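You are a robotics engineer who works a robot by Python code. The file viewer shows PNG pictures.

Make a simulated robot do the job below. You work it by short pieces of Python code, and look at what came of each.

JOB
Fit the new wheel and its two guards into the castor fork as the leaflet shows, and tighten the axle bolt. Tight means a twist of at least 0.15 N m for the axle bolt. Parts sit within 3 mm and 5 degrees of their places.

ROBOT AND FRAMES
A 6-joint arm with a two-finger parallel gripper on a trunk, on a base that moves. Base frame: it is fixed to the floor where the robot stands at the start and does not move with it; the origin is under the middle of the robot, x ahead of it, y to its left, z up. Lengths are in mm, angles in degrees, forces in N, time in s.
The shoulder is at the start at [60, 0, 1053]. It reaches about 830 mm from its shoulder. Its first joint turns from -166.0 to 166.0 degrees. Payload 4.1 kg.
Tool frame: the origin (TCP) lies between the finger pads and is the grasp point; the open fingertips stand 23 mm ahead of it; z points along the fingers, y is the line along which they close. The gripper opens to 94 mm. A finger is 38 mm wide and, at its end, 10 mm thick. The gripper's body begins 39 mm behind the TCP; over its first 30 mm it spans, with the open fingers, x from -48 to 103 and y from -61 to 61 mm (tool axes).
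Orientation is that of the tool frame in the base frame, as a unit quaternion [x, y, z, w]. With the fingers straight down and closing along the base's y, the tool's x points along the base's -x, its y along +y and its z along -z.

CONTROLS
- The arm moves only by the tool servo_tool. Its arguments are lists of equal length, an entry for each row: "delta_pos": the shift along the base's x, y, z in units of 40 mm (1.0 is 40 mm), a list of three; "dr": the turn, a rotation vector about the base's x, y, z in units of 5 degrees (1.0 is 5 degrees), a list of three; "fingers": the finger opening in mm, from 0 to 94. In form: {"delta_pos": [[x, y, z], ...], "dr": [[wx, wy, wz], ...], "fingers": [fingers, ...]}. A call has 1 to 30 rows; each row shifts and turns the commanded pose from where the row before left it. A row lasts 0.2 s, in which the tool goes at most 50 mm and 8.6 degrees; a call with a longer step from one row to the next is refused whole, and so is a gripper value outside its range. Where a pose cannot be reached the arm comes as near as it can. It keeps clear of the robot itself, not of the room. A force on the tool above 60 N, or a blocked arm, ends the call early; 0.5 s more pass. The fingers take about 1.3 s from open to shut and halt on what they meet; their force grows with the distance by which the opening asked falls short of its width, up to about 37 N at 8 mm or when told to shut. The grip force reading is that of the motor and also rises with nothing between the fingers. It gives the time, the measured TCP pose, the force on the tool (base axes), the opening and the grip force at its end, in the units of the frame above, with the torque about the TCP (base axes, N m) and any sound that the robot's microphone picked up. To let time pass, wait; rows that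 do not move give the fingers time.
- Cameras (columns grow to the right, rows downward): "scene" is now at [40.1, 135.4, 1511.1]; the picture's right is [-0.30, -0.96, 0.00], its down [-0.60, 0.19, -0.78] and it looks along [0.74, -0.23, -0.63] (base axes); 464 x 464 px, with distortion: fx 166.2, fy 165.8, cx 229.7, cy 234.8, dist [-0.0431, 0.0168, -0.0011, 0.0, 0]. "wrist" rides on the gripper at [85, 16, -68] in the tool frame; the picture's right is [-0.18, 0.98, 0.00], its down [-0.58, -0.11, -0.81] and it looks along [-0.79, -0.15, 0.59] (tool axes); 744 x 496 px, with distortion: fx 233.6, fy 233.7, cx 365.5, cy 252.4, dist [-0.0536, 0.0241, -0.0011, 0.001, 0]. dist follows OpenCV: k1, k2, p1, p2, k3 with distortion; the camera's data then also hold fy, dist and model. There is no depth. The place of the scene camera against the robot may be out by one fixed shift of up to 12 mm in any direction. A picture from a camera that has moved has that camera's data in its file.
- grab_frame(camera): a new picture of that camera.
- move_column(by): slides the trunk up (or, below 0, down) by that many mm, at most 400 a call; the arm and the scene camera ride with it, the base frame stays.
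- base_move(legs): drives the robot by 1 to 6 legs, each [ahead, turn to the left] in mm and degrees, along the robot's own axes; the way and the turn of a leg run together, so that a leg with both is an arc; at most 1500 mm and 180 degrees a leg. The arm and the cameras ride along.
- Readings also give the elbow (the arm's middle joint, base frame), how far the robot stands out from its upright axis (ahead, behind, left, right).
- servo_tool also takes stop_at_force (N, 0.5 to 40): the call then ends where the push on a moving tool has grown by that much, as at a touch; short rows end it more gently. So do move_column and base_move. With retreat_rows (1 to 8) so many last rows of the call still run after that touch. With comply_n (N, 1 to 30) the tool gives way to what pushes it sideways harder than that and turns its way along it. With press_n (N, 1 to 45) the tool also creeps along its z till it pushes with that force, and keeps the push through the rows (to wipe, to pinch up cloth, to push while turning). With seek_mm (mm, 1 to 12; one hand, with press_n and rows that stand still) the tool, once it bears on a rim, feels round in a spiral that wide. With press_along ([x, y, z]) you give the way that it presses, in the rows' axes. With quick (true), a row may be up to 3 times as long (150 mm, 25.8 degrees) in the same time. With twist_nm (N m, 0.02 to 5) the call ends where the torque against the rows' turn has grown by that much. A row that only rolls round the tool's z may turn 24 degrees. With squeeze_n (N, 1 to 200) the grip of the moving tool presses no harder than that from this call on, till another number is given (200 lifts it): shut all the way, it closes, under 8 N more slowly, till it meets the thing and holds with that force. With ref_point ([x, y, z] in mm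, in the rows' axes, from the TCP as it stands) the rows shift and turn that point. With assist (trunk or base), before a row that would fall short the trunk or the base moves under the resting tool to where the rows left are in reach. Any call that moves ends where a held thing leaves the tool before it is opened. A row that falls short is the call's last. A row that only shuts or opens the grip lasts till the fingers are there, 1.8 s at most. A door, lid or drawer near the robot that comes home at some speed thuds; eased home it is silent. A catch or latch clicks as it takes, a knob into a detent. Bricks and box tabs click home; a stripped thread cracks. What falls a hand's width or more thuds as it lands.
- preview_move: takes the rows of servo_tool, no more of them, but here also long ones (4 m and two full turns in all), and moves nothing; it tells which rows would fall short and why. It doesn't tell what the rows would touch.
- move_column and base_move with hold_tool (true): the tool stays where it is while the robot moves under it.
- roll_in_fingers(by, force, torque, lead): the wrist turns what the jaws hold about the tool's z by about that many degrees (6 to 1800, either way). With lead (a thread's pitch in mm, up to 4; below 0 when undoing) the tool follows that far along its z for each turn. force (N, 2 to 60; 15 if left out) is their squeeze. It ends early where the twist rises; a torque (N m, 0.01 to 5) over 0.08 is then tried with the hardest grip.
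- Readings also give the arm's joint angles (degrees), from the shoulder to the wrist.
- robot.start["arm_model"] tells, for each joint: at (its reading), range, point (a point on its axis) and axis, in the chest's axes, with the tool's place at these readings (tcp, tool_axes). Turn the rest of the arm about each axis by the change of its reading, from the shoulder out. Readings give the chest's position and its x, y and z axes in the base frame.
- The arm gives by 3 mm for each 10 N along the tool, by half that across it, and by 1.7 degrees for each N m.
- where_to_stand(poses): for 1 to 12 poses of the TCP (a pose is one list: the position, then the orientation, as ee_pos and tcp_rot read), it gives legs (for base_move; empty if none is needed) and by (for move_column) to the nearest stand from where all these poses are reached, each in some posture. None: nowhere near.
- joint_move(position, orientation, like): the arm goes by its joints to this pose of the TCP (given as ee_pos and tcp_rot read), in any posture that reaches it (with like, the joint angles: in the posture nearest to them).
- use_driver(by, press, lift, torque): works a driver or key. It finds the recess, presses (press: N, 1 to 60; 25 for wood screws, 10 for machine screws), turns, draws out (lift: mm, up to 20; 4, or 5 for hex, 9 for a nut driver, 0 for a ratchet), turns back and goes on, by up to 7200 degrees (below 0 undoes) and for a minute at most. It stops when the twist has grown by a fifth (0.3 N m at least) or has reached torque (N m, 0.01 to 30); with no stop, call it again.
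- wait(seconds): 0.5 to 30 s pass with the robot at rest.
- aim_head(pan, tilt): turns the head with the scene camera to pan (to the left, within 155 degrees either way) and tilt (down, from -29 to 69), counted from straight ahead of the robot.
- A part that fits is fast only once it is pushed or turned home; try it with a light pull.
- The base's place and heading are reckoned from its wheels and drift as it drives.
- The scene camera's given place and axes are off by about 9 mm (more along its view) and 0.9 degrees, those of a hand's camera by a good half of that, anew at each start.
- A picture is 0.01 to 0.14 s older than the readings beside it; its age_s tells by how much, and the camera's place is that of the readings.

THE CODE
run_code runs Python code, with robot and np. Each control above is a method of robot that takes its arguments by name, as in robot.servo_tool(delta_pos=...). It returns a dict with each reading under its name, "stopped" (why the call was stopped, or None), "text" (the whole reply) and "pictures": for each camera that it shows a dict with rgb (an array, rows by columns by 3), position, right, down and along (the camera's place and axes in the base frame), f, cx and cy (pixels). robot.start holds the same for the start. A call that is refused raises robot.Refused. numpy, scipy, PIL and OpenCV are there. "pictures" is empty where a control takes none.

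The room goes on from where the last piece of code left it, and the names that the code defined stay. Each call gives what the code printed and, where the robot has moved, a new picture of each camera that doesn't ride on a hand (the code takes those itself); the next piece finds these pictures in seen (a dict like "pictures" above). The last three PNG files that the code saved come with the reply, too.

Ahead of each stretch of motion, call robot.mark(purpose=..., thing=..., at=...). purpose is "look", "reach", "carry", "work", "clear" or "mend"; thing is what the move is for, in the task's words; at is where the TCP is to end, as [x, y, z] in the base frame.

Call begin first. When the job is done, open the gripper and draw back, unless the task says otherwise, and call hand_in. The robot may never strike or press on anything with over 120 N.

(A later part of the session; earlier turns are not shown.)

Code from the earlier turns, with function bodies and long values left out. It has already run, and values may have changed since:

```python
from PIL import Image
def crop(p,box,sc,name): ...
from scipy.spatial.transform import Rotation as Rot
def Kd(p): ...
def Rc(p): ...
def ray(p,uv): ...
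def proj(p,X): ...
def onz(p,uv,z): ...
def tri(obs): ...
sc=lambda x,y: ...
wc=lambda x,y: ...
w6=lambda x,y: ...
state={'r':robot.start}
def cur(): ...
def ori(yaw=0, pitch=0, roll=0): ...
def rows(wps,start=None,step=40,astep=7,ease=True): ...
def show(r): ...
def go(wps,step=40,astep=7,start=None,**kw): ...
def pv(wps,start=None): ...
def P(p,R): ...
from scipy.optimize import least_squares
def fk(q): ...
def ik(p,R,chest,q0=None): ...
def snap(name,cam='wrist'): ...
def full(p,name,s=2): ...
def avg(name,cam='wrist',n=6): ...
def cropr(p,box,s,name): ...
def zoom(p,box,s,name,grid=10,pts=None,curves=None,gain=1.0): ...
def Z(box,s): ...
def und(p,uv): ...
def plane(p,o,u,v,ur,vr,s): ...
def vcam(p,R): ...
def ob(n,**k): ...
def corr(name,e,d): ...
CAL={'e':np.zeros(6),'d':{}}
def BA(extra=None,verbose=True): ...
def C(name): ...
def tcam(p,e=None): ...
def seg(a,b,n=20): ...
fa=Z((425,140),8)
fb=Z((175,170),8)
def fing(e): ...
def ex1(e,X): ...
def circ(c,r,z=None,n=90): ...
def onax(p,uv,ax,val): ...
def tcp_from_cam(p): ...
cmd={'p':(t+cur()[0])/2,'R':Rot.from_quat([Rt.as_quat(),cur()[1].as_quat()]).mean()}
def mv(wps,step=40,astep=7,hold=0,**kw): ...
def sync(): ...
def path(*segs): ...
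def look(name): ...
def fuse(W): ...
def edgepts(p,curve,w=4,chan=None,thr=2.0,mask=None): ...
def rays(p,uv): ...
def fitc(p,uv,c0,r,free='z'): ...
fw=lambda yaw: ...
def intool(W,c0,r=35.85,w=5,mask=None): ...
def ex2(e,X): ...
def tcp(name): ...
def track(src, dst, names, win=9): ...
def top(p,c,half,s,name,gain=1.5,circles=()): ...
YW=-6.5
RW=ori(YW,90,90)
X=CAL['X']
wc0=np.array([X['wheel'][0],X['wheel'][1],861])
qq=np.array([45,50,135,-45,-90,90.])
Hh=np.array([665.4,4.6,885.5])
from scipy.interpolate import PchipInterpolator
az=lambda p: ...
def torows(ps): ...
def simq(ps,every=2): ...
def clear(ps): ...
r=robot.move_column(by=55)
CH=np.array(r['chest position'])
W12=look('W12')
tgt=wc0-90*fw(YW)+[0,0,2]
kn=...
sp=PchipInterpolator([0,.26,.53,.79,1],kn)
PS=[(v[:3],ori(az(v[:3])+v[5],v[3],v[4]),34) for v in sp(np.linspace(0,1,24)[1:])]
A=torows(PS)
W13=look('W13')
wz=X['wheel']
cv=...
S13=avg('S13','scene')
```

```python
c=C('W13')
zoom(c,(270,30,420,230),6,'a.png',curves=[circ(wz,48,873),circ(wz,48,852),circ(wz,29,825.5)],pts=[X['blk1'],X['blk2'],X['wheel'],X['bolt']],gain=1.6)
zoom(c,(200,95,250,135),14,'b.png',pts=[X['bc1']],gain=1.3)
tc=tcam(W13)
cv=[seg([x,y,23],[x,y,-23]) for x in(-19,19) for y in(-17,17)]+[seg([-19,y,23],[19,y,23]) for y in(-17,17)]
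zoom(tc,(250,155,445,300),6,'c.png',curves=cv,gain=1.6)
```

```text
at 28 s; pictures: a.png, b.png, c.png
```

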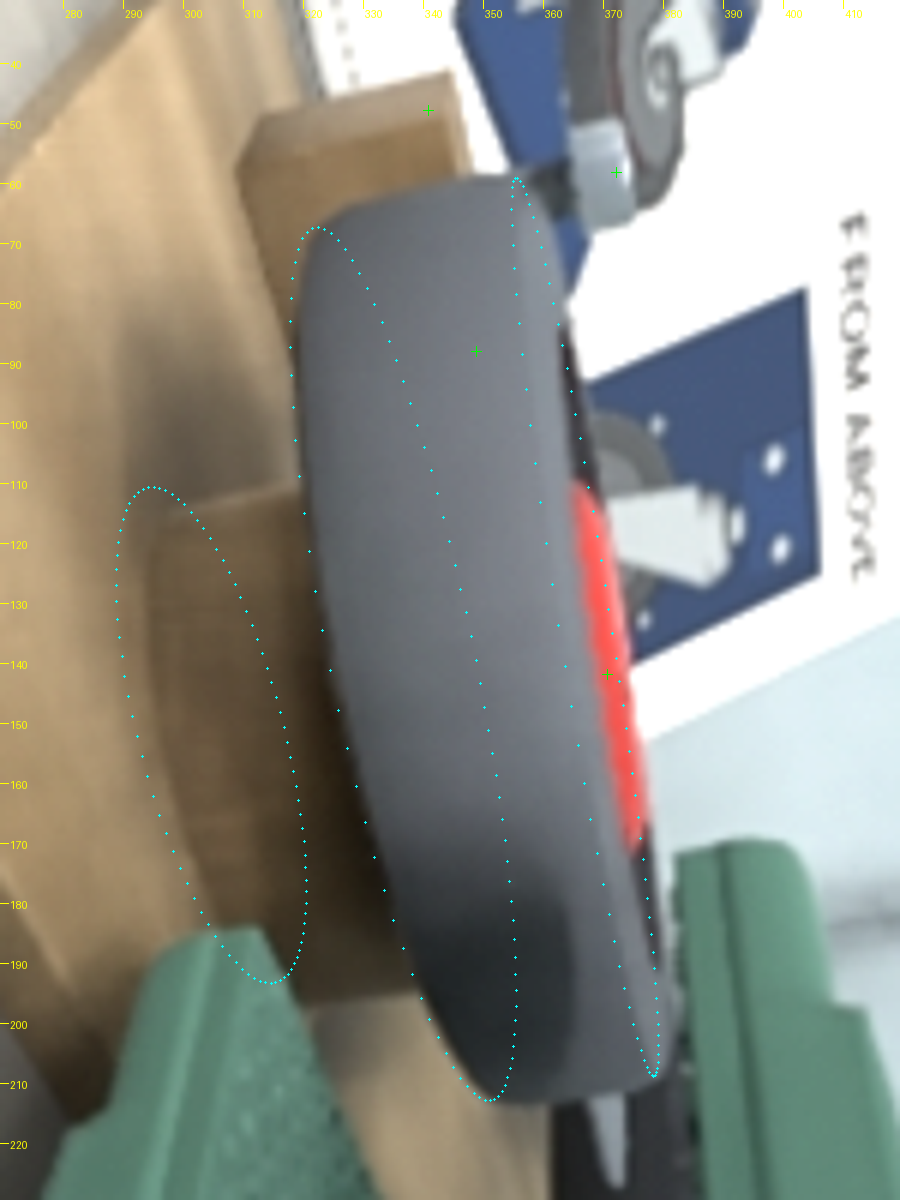

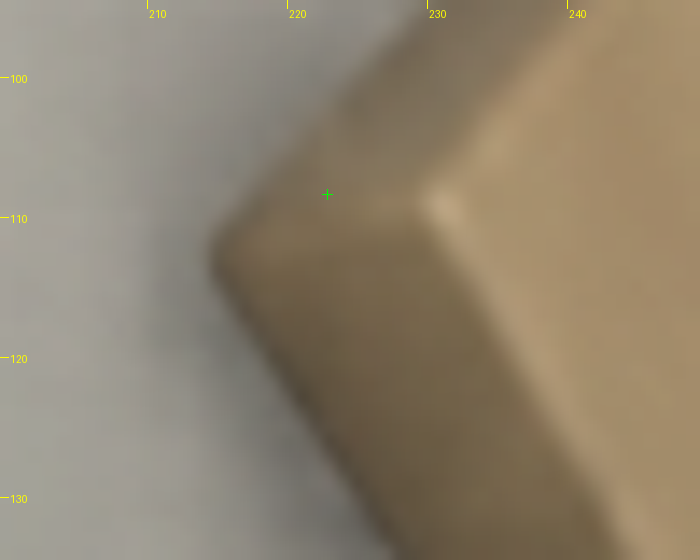

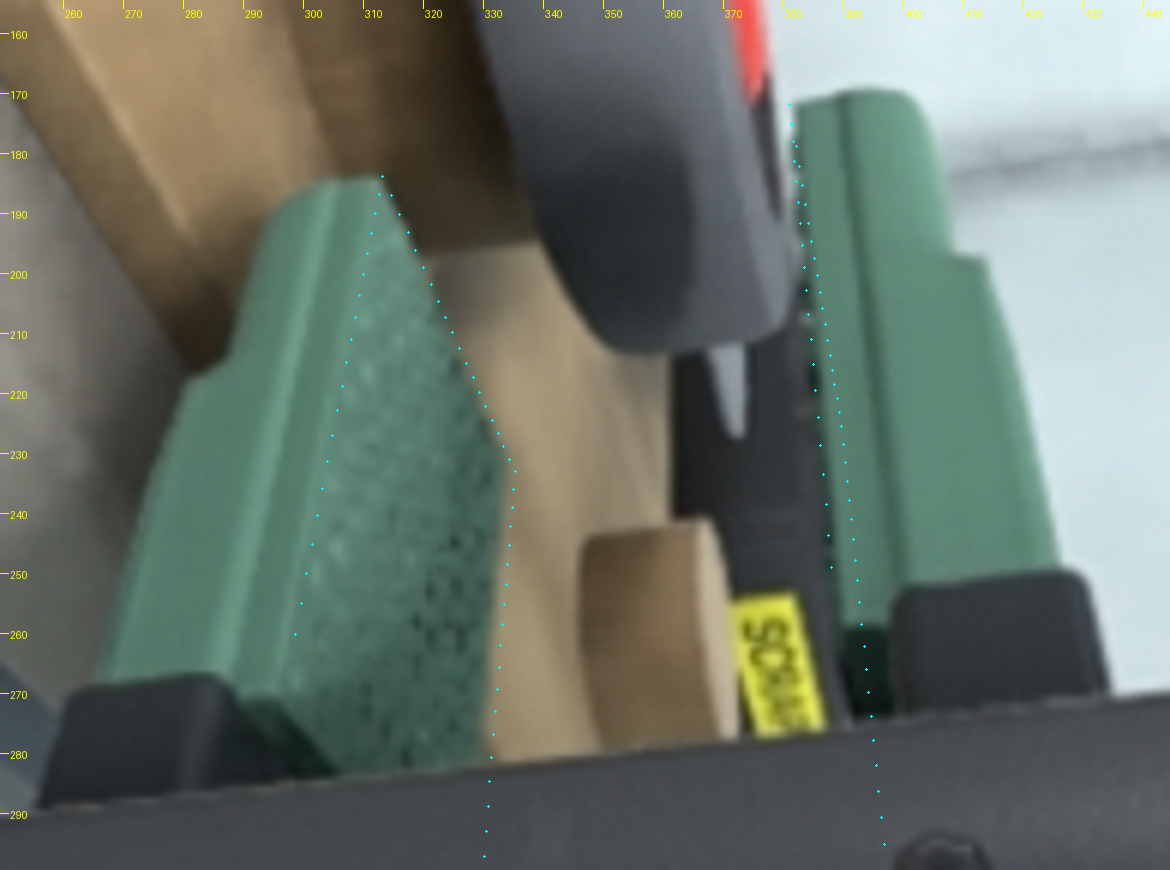

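```python
a13=Z((270,30),6);f13=Z((250,155),6)
ob('bc1',W13=Z((200,95),14)(428,205));ob('bolt',W13=a13(632,171));ob('blk1',W13=a13(449,108))
ob('up',W12=wc(744,383));ob('sR',W12=wc(692,391.5));ob('sL',W12=wc(813,371));ob('pinR',W12=wc(660,427.5));ob('pinL',W12=wc(828,421.5));ob('wheel',W12=wc(333,378));ob('g2',W12=wc(327,491));ob('gA',W12=wc(742,338))
FX=np.array([[19,47,23],[19,-47,23],[-19,-47,23.],[19,17,23],[19,-17,23],[-19,-17,23]]);FU=np.array([fa(173,171),fb(680,196),fb(921,545),f13(793,103),f13(378,176),f13(505,455)])
BA(ex2,True);X=CAL['X'];print((fing(CAL['e'])*.8).round(1))
c=C('W13');wz=X['wheel']
zoom(c,(270,30,420,230),6,'a.png',curves=[circ(wz,48,wz[2]-1),circ(wz,48,wz[2]-23),circ(wz,29,X['bc1'][2])],pts=[X['blk1'],X['blk2'],X['wheel'],X['bolt']],gain=1.6)
print(tcp('W13')[0],cmd['p'])
zt=onax(c,Z((200,95),14)(208,255),0,X['bc1'][0])[2];print('table',zt,[onz(c,wc(*uv),zt).round(1) for uv in((150,10),(330,212),(440,345))])
```

```text
e [ 1.09  4.97 -5.9   0.05  0.32  0.77] [0.43 0.35 0.53 0.12 0.11 0.1 ] cost 45.4
wheel [ 599.6 -188.1  875.1] [0.6 0.5 0.6]
g1 [ 573.6 -306.9  851.4] [0.8 0.6 0.9]
g2 [ 669.  -325.9  851.6] [0.9 0.7 0.9]
washer [ 698.4 -221.1  826.3] [5.5 0.9 6.8]
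bolt [ 702.6 -175.6  883.3] [0.8 0.5 0.7]
bc1 [ 539.7 -121.2  826.4] [0.6 0.5 0.7]
bc2 [ 509.5 -367.9  826.5] [0.7 0.8 0.8]
jigfl [653.4  66.3 826.9] [0.6 0.5 0.8]
jigfr [637.9 -61.6 827.1] [0.6 0.5 0.7]
jigbr [784.7 -78.6 827. ] [1.  0.7 0.8]
jigbl [800.   48.7 826.8] [1.3 0.9 0.9]
keyend [596.6 156.7 842.5] [0.8 1.1 1.2]
kb1 [596.5 139.9 824.7] [0.8 0.9 1.3]
kb2 [603.4 198.9 824.8] [1.  1.6 1.6]
kb3 [698.5 127.5 839.5] [1.2 0.8 1.2]
up [665.1   4.8 905.4] [0.6 0.4 0.7]
lo [665.1   4.7 869.4] [0.7 0.4 0.7]
pinR [682.  -46.8 893.2] [0.7 0.5 0.7]
pinL [712.7  30.1 893.2] [0.9 0.5 0.7]
lfbr [ 784.7 -350.   823.7] [1.5 1.3 1.3]
lfbl [835.1  67.7 823.7] [1.7 1.4 1.4]
lfx [ 864.6 -249.7  946.2] [3.3 1.4 2.2]
blk1 [ 690.8 -159.2  859.1] [0.8 0.5 0.7]
blk2 [ 687.3 -188.7  858.5] [0.8 0.6 0.7]
kb4 [606.9 138.3 839.3] [0.9 0.9 1.2]
kb5 [614.3 197.5 838.9] [1.  1.5 1.4]
kb6 [689.2 188.8 838.3] [1.2 1.2 1.2]
sR [683.9 -31.  871.6] [0.7 0.5 0.7]
sL [696.8  29.5 871.6] [0.8 0.5 0.8]
gA [665.8   4.6 871.3] [1.6 0.8 1.8]
{'W0': [-1.0, -0.1, 0.3, -0.0, -0.1, 0.1], 'W1': [0.2, -0.2, 0.0, -0.0, 0.0, -0.0], 'W10': [-0.0, -0.3, 0.5, -0.0, -0.0, 0.1], 'W11': [-0.1, 0.2, 0.8, -0.0, -0.0, -0.0], 'W12': [0.4, -0.5, -0.4, 0.0, 0.0, -0.0], 'W13': [-0.0, 0.6, -1.0, 0.0, 0.1, 0.0], 'W2': [-0.8, 0.4, 0.7, 0.0, 0.0, 0.1], 'W3': [-0.5, -0.1, -0.2, 0.0, 0.0, -0.0], 'W4': [0.4, 0.3, 0.1, 0.1, -0.0, -0.1], 'W5': [0.7, 0.1, -0.2, -0.0, -0.0, -0.0], 'W7': [-0.4, 0.2, -0.1, -0.0, 0.0, -0.0], 'W8': [-0.1, -0.2, -0.3, -0.0, 0.0, -0.0], 'W9': [0.5, -0.3, -0.2, 0.0, -0.0, 0.0]}
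{}
[-1.  -0.3 -0.3 -0.9  1.3  1.  -0.8 -0.4  0.9 -0.7  1.7  2. ]
[ 510.8326816  -176.75049284  862.40180436] [ 510.36703439 -177.96488284  863.        ]
table 819.5853027183434 [array([522. , -89.6, 819.6]), array([ 521. , -108.7,  819.6]), array([ 519.1, -132.6,  819.6])]
at 28 s; pictures: a.png
```

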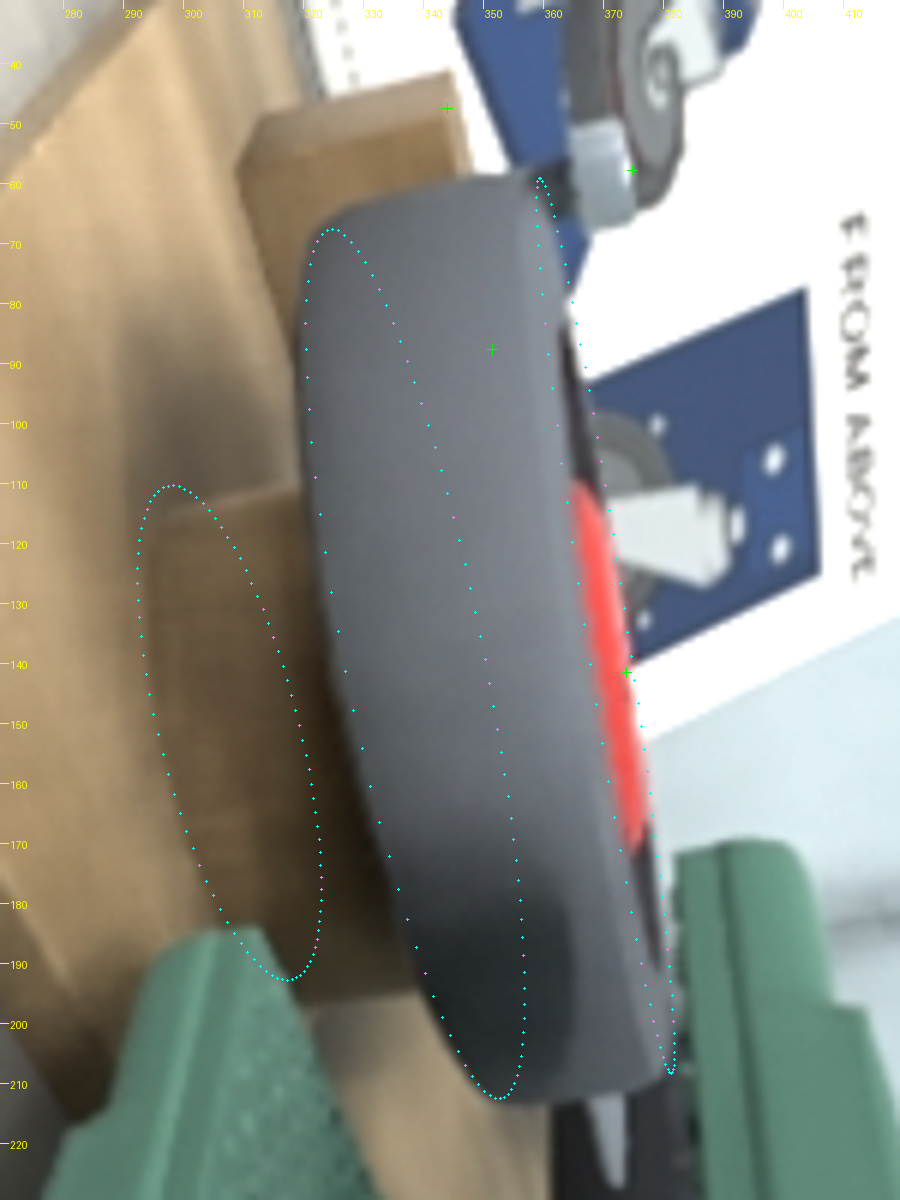

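```python
p,R=tcp('W13');cmd['p']=(p*2+cmd['p'])/3;cmd['R']=R
wc0=np.array([599.6,-188.1,862.4])
g=wc0-60.7*fw(YW)
mv(path((g-6*fw(YW),RW,34,9),(g,RW,34,3)),hold=1)
W14=look('W14');fuse(W14)
c=C('W14')
zoom(c,(260,60,440,290),5,'a.png',curves=[circ(wz,50,870),circ(wz,35.5,873.3),circ(wz,50,854)],gain=1.6)
```

```text
{'stopped': None, 'time_s': 29.9, 'ee_pos': [539.8, -183.2, 861.0], 'tcp_rot': [0.528, 0.47, 0.473, 0.526], 'ft_force': [0.4, -0.6, 0.5], 'moment': [-0.01, -0.01, -0.04], 'grip_width': 34.0, 'gripper_force': 0.0, 'joint angles': [43.4, 67.5, 0.0, 129.7, -38.3, -103.7, 79.7]}
["joints allow a turn about the tool's z of: [90.0, -250.0]"]
cmd [ 539.3 -181.2  862.4] meas-cmd [ 0.5 -2.  -1.4] [ 0.28 -0.07  0.14]
cam-cmd [-0.3 -0.7  0.2] [ 0.23 -0.13 -0.03]
at 30 s; pictures: scene, a.png
```

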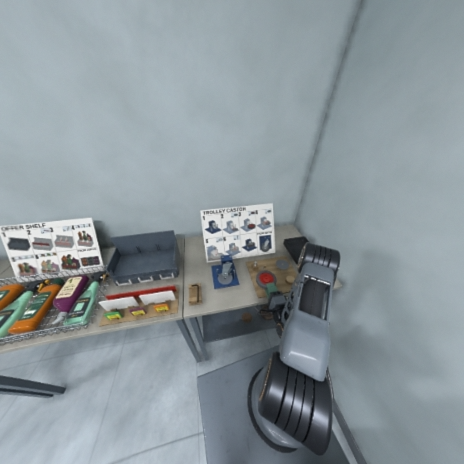

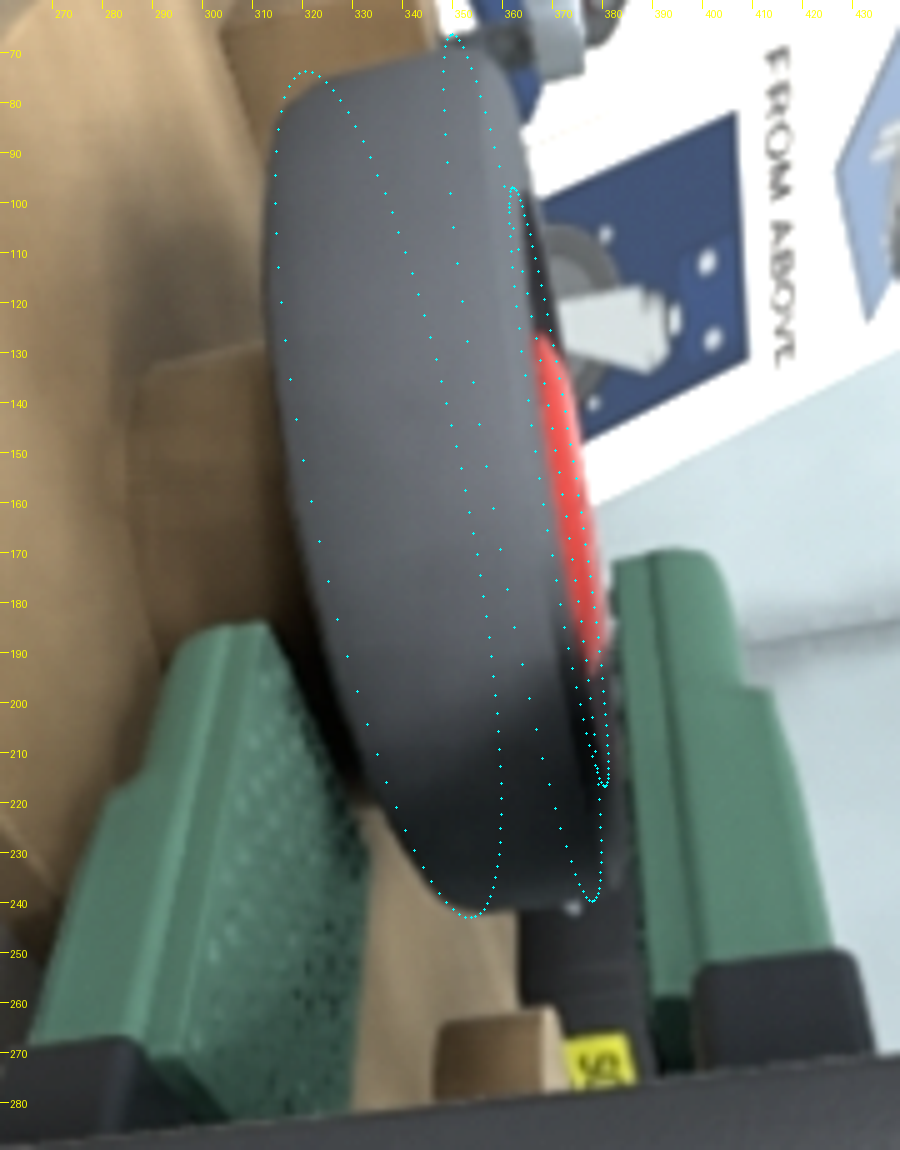

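```python
mv([(cmd['p'],None,0)],hold=2)
W15=look('W15');fuse(W15)
if 17<state['r']['grip_width']<27:
    robot.mark(purpose='carry',thing='new wheel',at=[607,-11,885])
    mv(path((cmd['p']+[0,0,6],None,0,3),(cmd['p']+[0,0,20],None,0,7)),hold=2)
W16=look('W16');fuse(W16)
im=np.hstack([np.clip(W['rgb'][50:290,260:440]*1.6,0,255).astype(np.uint8) for W in(W14,W15,W16)])
Image.fromarray(im).resize((im.shape[1]*3,im.shape[0]*3),Image.BICUBIC).save('a.png')
```

```text
{'stopped': None, 'time_s': 31.1, 'ee_pos': [539.6, -181.3, 862.2], 'tcp_rot': [0.528, 0.47, 0.473, 0.526], 'ft_force': [0.2, 0.5, -0.1], 'moment': [-0.01, 0.01, 0.03], 'grip_width': 23.6, 'gripper_force': 36.9, 'joint angles': [43.3, 67.4, 0.0, 129.8, -38.1, -103.8, 79.7]}
['mean force: [-0.01, 0.2, 0.31]', "joints allow a turn about the tool's z of: [90.0, -250.0]"]
cmd [ 539.3 -181.2  862.4] meas-cmd [ 0.3 -0.1 -0.2] [ 0.28 -0.07  0.14]
cam-cmd [ 1.2 -1.8  0. ] [ 0.2  -0.15 -0.  ]
{'stopped': None, 'time_s': 32.4, 'ee_pos': [539.5, -181.4, 883.1], 'tcp_rot': [0.528, 0.469, 0.472, 0.527], 'ft_force': [0.0, -0.2, -0.1], 'moment': [0.0, 0.0, -0.01], 'grip_width': 24.2, 'gripper_force': 36.5, 'joint angles': [43.3, 63.2, 0.0, 132.8, -38.0, -102.8, 80.5]}
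['mean force: [-0.66, 0.15, -0.11]', "joints allow a turn about the tool's z of: [90.0, -250.0]"]
cmd [ 539.3 -181.2  882.4] meas-cmd [ 0.2 -0.2  0.7] [ 0.22 -0.13 -0.04]
cam-cmd [-0.7 -0.9 -0.3] [ 0.32 -0.14  0.07]
at 32 s; pictures: scene, a.png
```

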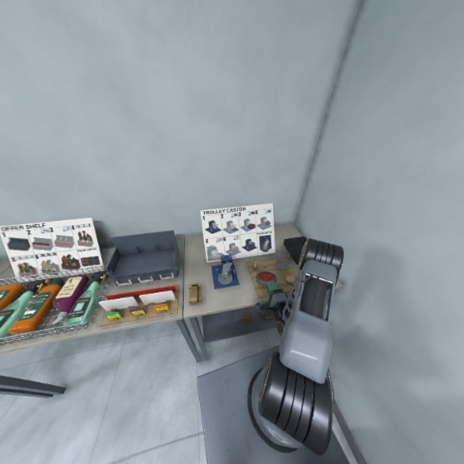

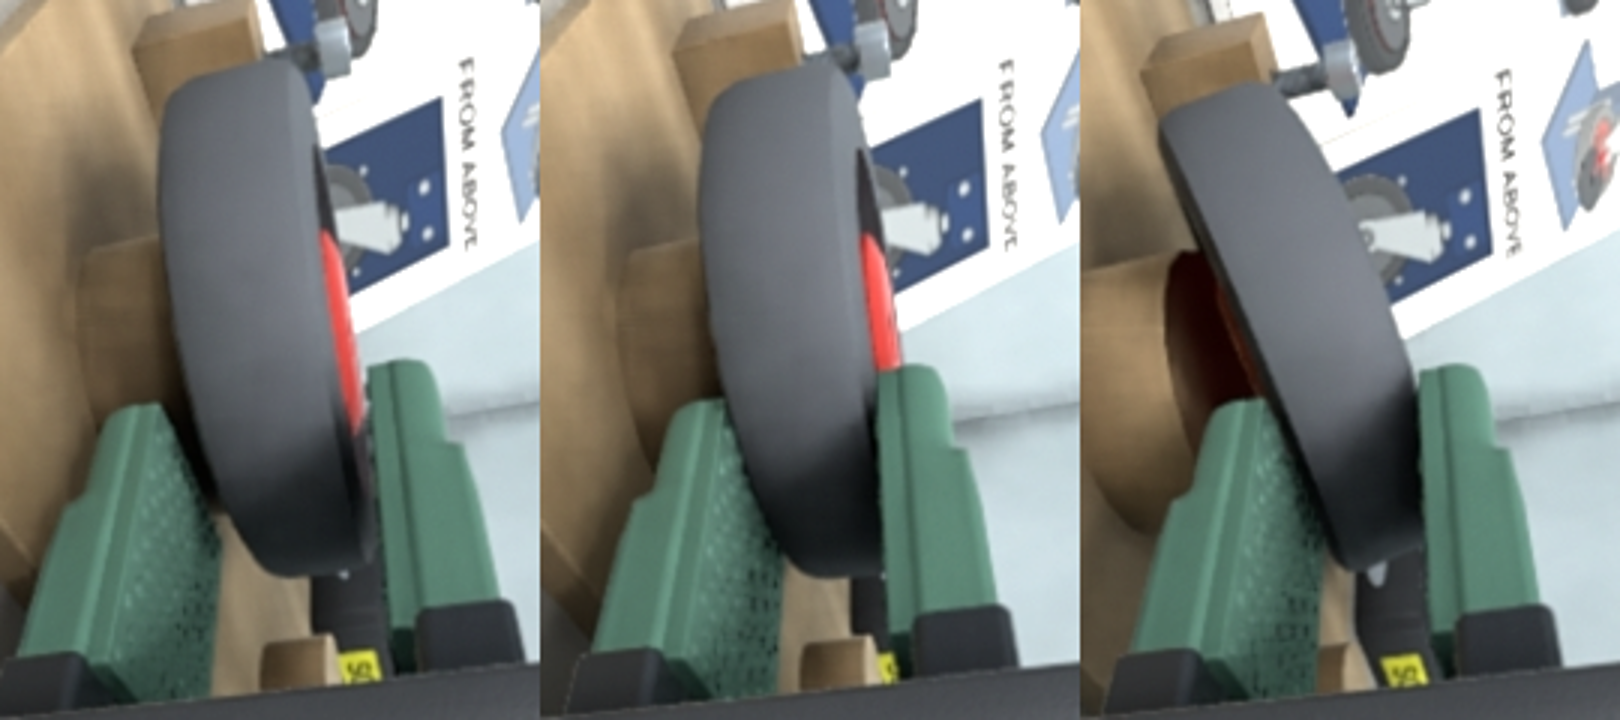

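```python
def wheelcv(c,R,prof,n=120):
    return [np.array(c)+R.apply(circ([0,0,h*s],r,n=n)) for r,h in prof for s in(1,-1)]
prof=[(35.5,12),(48,10),(49.7,6)]
c=C('W16');p,R=tcp('W16')
for i,t in enumerate((13,)):
    Rw=Rot.from_euler('z',YW,degrees=True)*Rot.from_euler('y',t,degrees=True)
    cc=p+23*fw(YW)+Rw.apply([37.7,0,0]);print(cc)
    zoom(c,(260,60,440,290),5,'a.png',curves=wheelcv(cc,Rw,prof)+[circ(wz,29,849.5)],gain=2)
zoom(c,(260,60,440,290),5,'b.png',gain=2.5)
zoom(C('W14'),(335,55,395,140),14,'c.png',gain=1.8)
```

```text
[ 598.39592563 -188.52393517  874.13277812]
at 32 s; pictures: a.png, b.png, c.png
```

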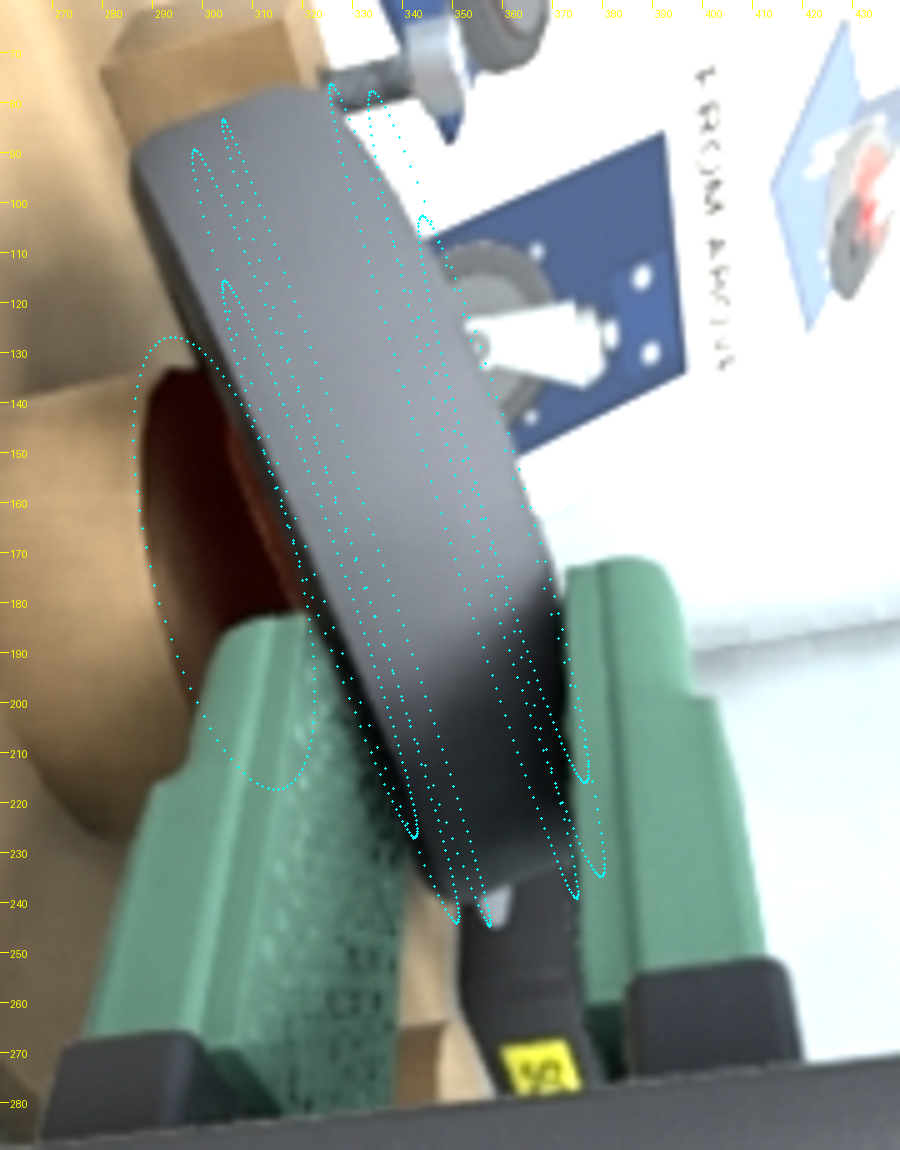

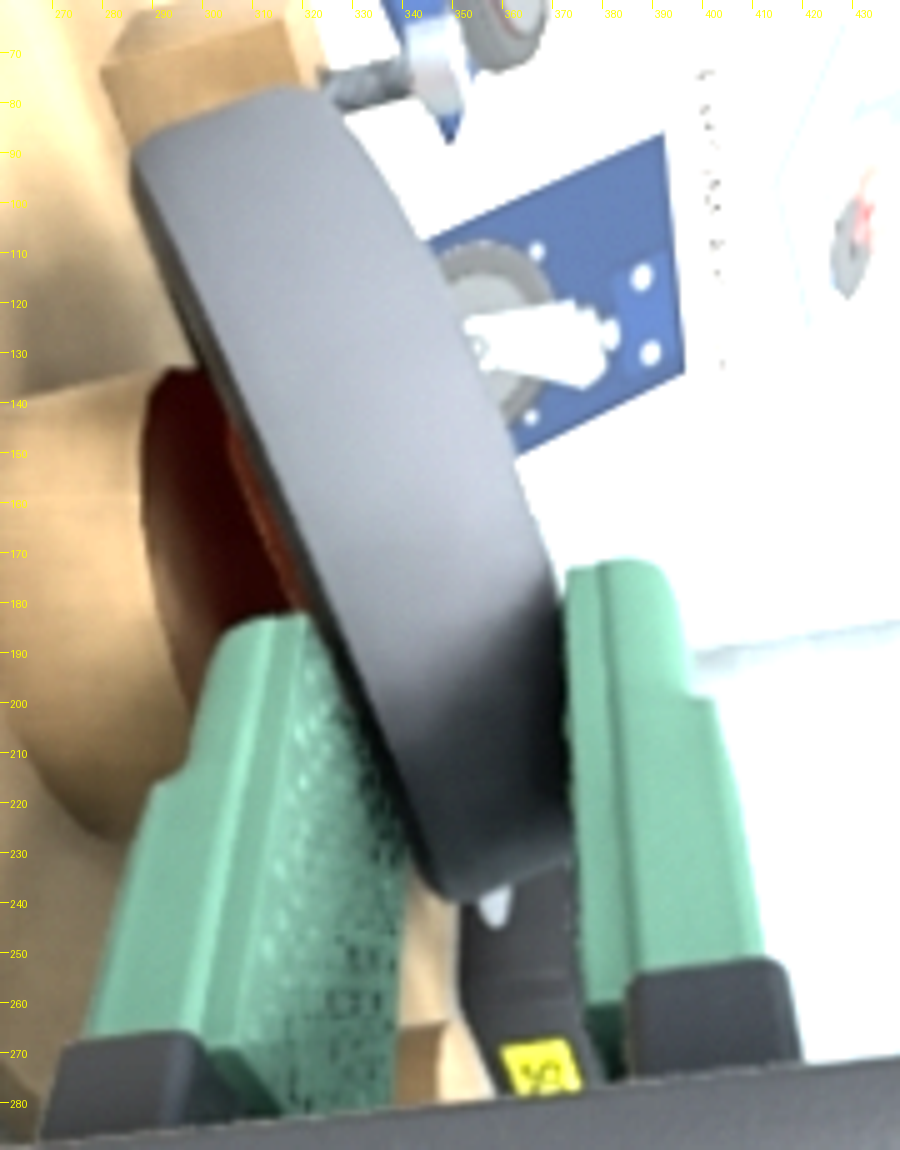

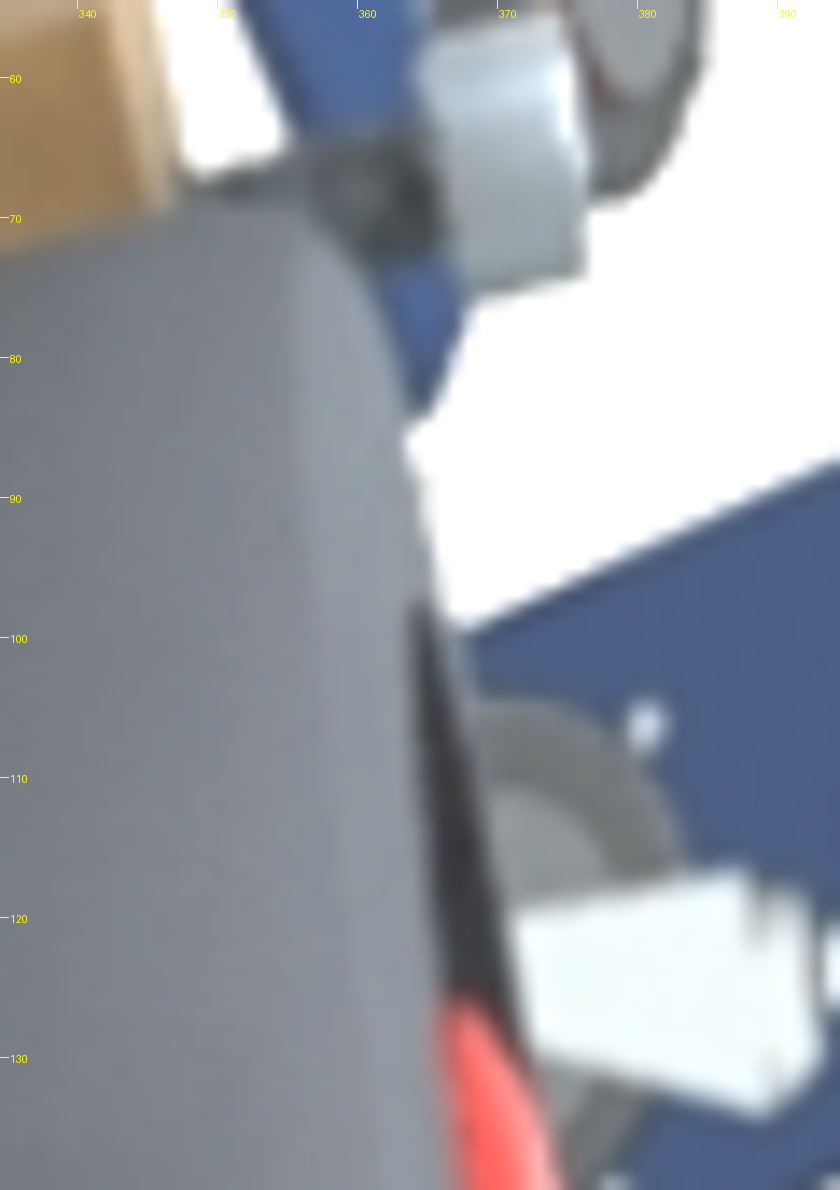

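```python
robot.mark(purpose='mend',thing='new wheel',at=(wc0-53*fw(YW)).tolist())
mv(path((cmd['p']+[0,0,-14],None,0,5),(cmd['p']+[0,0,-20],None,0,3)),hold=1)
mv([(cmd['p'],None,32)])
W17=look('W17');fuse(W17)
im=np.hstack([np.clip(W['rgb'][50:290,260:440]*1.6,0,255).astype(np.uint8) for W in(W14,W17)])
Image.fromarray(im).resize((im.shape[1]*4,im.shape[0]*4),Image.BICUBIC).save('a.png')
```

```text
{'stopped': 'stopped in row 3: the held thing left the tool; the commanded pose is now the measured one', 'time_s': 33.3, 'ee_pos': [538.7, -182.0, 868.4], 'tcp_rot': [0.528, 0.469, 0.473, 0.526], 'ft_force': [-0.5, -0.5, -0.7], 'moment': [0.0, 0.01, -0.05], 'grip_width': 0.1, 'gripper_force': 28.9, 'joint angles': [43.4, 66.2, 0.0, 130.7, -38.1, -103.6, 79.9]}
["joints allow a turn about the tool's z of: [90.0, -250.0]", 'stopped in row 3: the held thing left the tool; the commanded pose is now the measured one']
cmd [ 539.3 -181.2  862.4] meas-cmd [-0.6 -0.8  6. ] [ 0.34 -0.13  0.08]
{'stopped': None, 'time_s': 34.3, 'ee_pos': [538.7, -182.0, 868.5], 'tcp_rot': [0.528, 0.47, 0.473, 0.526], 'ft_force': [-0.7, -0.6, 0.3], 'moment': [-0.02, -0.02, 0.0], 'grip_width': 32.2, 'gripper_force': 0.0, 'joint angles': [43.4, 66.2, 0.0, 130.7, -38.1, -103.6, 79.9]}
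['mean force: [0.09, 0.06, 0.18]', "joints allow a turn about the tool's z of: [90.0, -250.0]"]
cmd [ 538.7 -182.   868.4] meas-cmd [0.  0.  0.1] [-0.05  0.06  0.06]
cam-cmd [ 0.9 -0.1  0.3] [-0.07 -0.06 -0.  ]
at 34 s; pictures: scene, a.png
```

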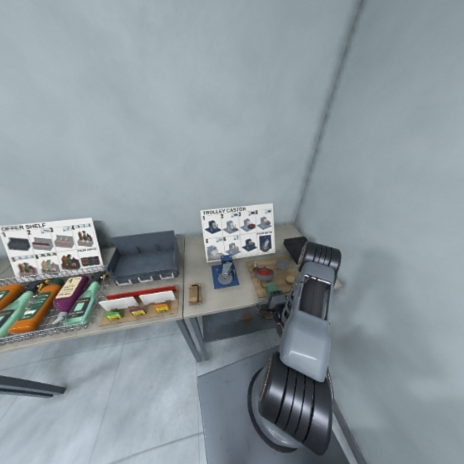

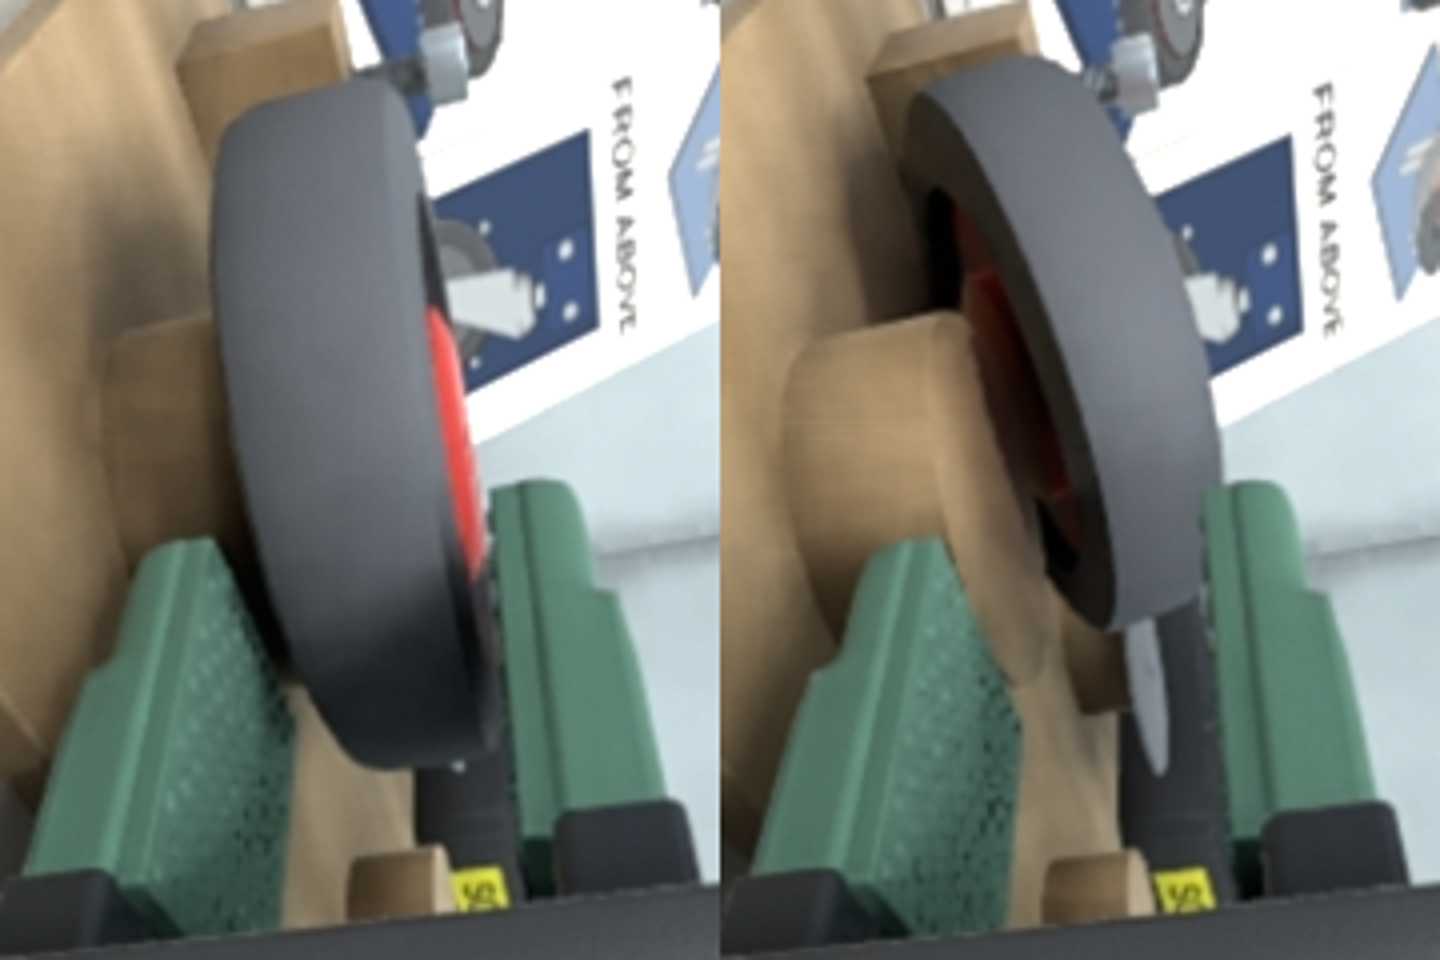

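```python
S17=avg('S17','scene');zoom(S17,(235,245,305,305),14,'b.png')
zoom(C('W17'),(265,45,405,235),6,'a.png',gain=2.2,curves=[circ(wz,26,849),circ(wz,26,826.4)],pts=[X['bolt'],X['blk1']])
```

```text
at 34 s; pictures: b.png, a.png
```

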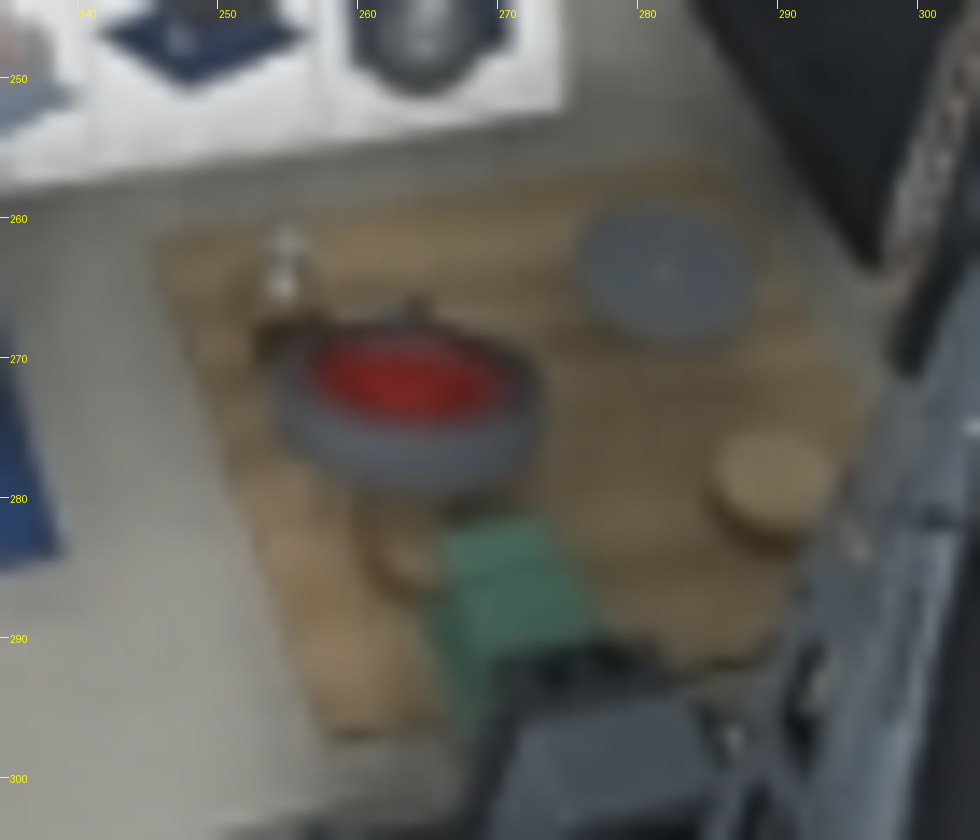

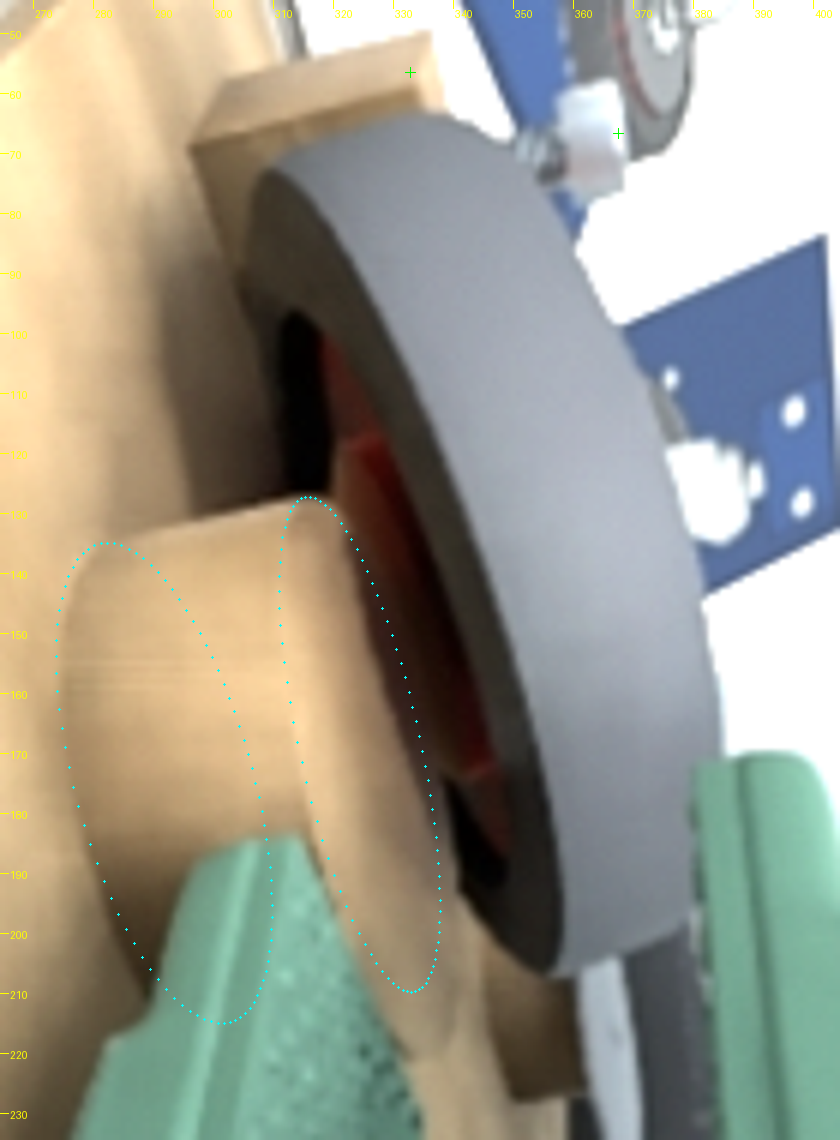

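```python
a17=Z((265,45),6)
ob('bolt',W17=a17(620,133));ob('blk1',W17=a17(421,72))
def pd2(curve_uv,pts):
    A_=curve_uv;B_=np.roll(curve_uv,-1,0);d=B_-A_;out=[]
    for q in pts:
        t=np.clip(((q-A_)*d).sum(1)/(d*d).sum(1),0,1);out.append(np.linalg.norm(A_+t[:,None]*d-q,axis=1).min())
    return np.array(out)
def sil(p,cc,Rw,prof,pts):
    uv=proj(p,np.vstack(wheelcv(cc,Rw,prof,n=180)))
    from scipy.spatial import ConvexHull
    eq=ConvexHull(uv).equations;return (np.array(pts)@eq[:,:2].T+eq[:,2]).max(1)
z5=Z((260,60),5)
s17=[a17(*q) for q in[(300,147),(360,120),(420,113),(480,130),(530,175),(580,255),(620,330),(680,490),(715,640),(725,740),(660,935),(600,958),(550,974),(500,945),(255,200)]]
cr17=[a17(*q) for q in[(272,170),(330,215),(400,330),(470,500),(525,690),(560,860),(560,950)]]
in17=[a17(*q) for q in[(295,312),(340,350),(400,460),(460,620),(505,790),(500,885),(460,840),(280,370)]]
s16=[z5(*q) for q in[(135,160),(180,115),(250,88),(300,92),(350,135),(400,205),(450,290),(515,455),(555,590),(520,880),(450,902),(410,850),(350,690),(290,560),(200,365),(150,240)]]
s14=[z5(*q) for q in[(280,110),(330,77),(400,58),(470,47),(505,75),(525,160),(265,300),(285,480),(330,680),(400,830),(460,903),(540,907),(610,890)]]
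c14,c16,c17=C('W14'),C('W16'),C('W17')
def f(x):
    r1,h1,h2,h0=x[13:17];prof=[(35.5,h0),(r1,h1),(49.8,h2)]
    Ra=Rot.from_rotvec(np.radians([x[3],x[4],0]));Rb=Rot.from_rotvec(np.radians([x[8],x[9],0]))
    return np.r_[sil(c17,x[:3],Ra,prof,s17),pd2(proj(c17,x[:3]+Ra.apply(circ([0,0,-h1],r1,n=180))),np.array(cr17)),pd2(proj(c17,x[:3]+Ra.apply(circ([0,0,-h0],35.5,n=180))),np.array(in17)),sil(c16,x[5:8],Rb,prof,s16),sil(c14,x[10:13],Rot.identity(),prof,s14),(x[10:12]-[599.6,-188.1])/.7]
s=least_squares(f,[636,-190,857,0,25,600,-188,871,0,17,599.6,-188,862,47.5,11.3,6,12],loss='soft_l1');x=s.x;print(x.round(1),np.abs(s.fun).mean())
PROF=[(35.5,x[16]),(x[13],x[14]),(49.8,x[15])];WC=x[:3].copy();WR=Rot.from_rotvec(np.radians([x[3],x[4],0]))
allp=np.vstack(wheelcv(WC,WR,PROF));print('lowest',allp[allp[:,2].argmin()],'farthest',allp[allp[:,0].argmax()])
pp=[a17(*q) for q in[(310,495),(278,600),(290,740),(360,950),(420,1058),(455,970),(440,790),(370,610)]]
pb=[a17(*q) for q in[(100,548),(60,640),(75,800),(130,960)]]
s2=least_squares(lambda y:np.r_[pd2(proj(c17,circ([y[0],y[1],y[2]],y[3],n=180)),np.array(pp)),pd2(proj(c17,circ([y[0],y[1],826.8],y[3],n=180)),np.array(pb))],[594,-187,849,30]);print(s2.x.round(1));PED=s2.x
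zoom(c17,(265,45,405,235),6,'a.png',gain=2.2,curves=wheelcv(WC,WR,PROF[:2])+[WC+WR.apply(circ([0,0,-12],21)),circ(PED[:3],PED[3])])
```

```text
[ 640.4 -198.4  857.9    6.8   24.   602.6 -188.9  868.4    1.6   20.6
  599.5 -188.2  862.7   48.    10.7    4.8   12. ] 0.5915279356041891
lowest [ 678.19395739 -208.3647081   827.91681805] farthest [ 688.65995756 -195.95869944  848.39054276]
[ 599.  -192.3  848.7   29.8]
at 34 s; pictures: a.png
```

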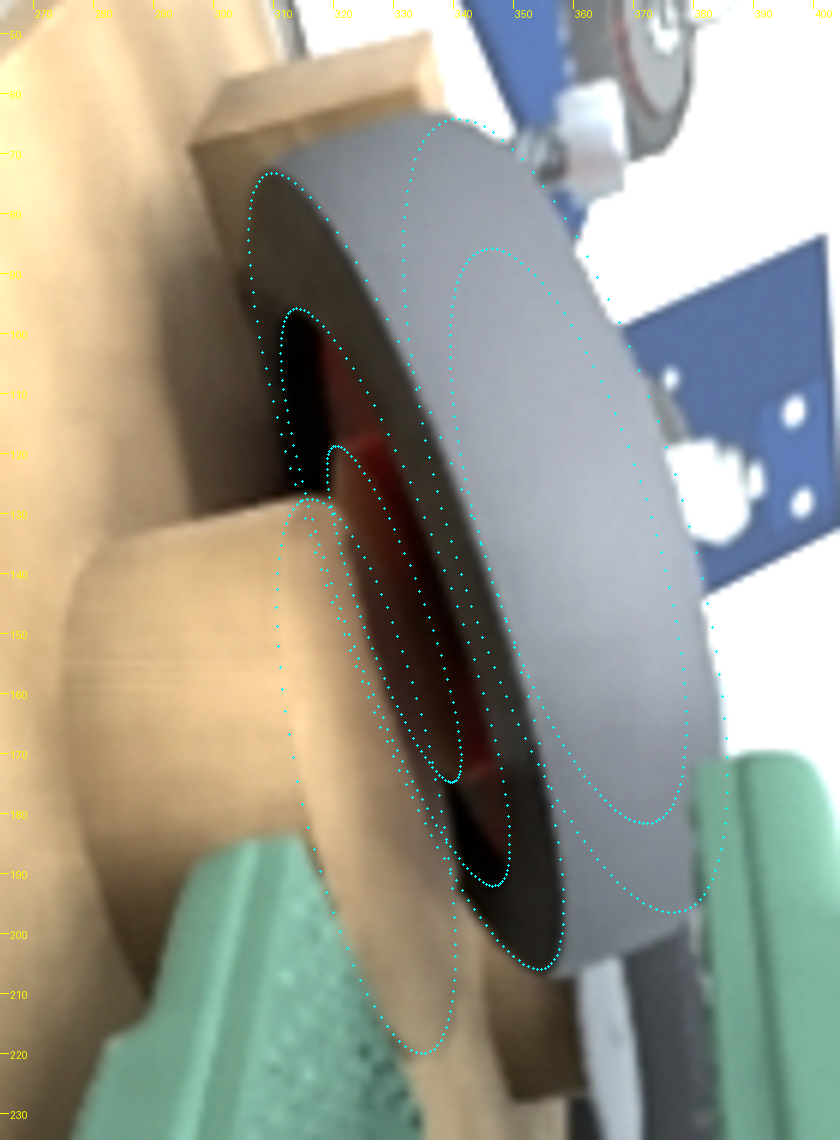

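```python
def frame(z,y):
    y=np.array(y,float);y/=np.linalg.norm(y);z=np.array(z,float);z=z-y*(z@y);z/=np.linalg.norm(z);return Rot.from_matrix(np.c_[np.cross(y,z),y,z])
n=WR.apply([0,0,1]);RG=frame(fw(-13),n);zt=RG.apply([0,0,1]);print(n,zt)
pre=WC-80*zt+1.5*n;print(pre,ik(pre,RG,CH,qq))
p,R=tcp('W17');cmd['p']=p.copy();cmd['R']=R
robot.mark(purpose='mend',thing='new wheel',at=(WC-51*zt).tolist())
mv([(pre,RG,31)],step=8,astep=5,hold=1)
W18=look('W18');fuse(W18);c18=C('W18')
zoom(c18,(265,45,425,265),5,'a.png',gain=2,curves=wheelcv(WC,WR,PROF[:2])+[circ(PED[:3],PED[3])])
zoom(c18,(265,45,425,265),5,'b.png',gain=2)
```

```text
[ 0.40532776 -0.11568865  0.90682167] [ 0.88607843 -0.19430571 -0.42084476]
[ 570.15639926 -183.02706815  892.87817997] (array([ 34.,  44., 138., -21., -67.,  91.]), 0.0)
{'stopped': None, 'time_s': 36.2, 'ee_pos': [570.2, -181.7, 892.6], 'tcp_rot': [0.664, 0.52, 0.341, 0.415], 'ft_force': [0.0, 0.2, -0.3], 'moment': [0.0, -0.03, 0.03], 'grip_width': 30.5, 'gripper_force': 0.0, 'joint angles': [33.8, 44.5, 0.0, 137.8, -20.9, -67.1, 90.6]}
["joints allow a turn about the tool's z of: [80.0, -260.0]"]
cmd [ 570.2 -183.   892.9] meas-cmd [ 0.   1.3 -0.3] [-0.11  0.16 -0.09]
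cam-cmd [1.9 1.8 0.3] [ 0.03  0.06 -0.03]
at 36 s; pictures: scene, a.png, b.png
```

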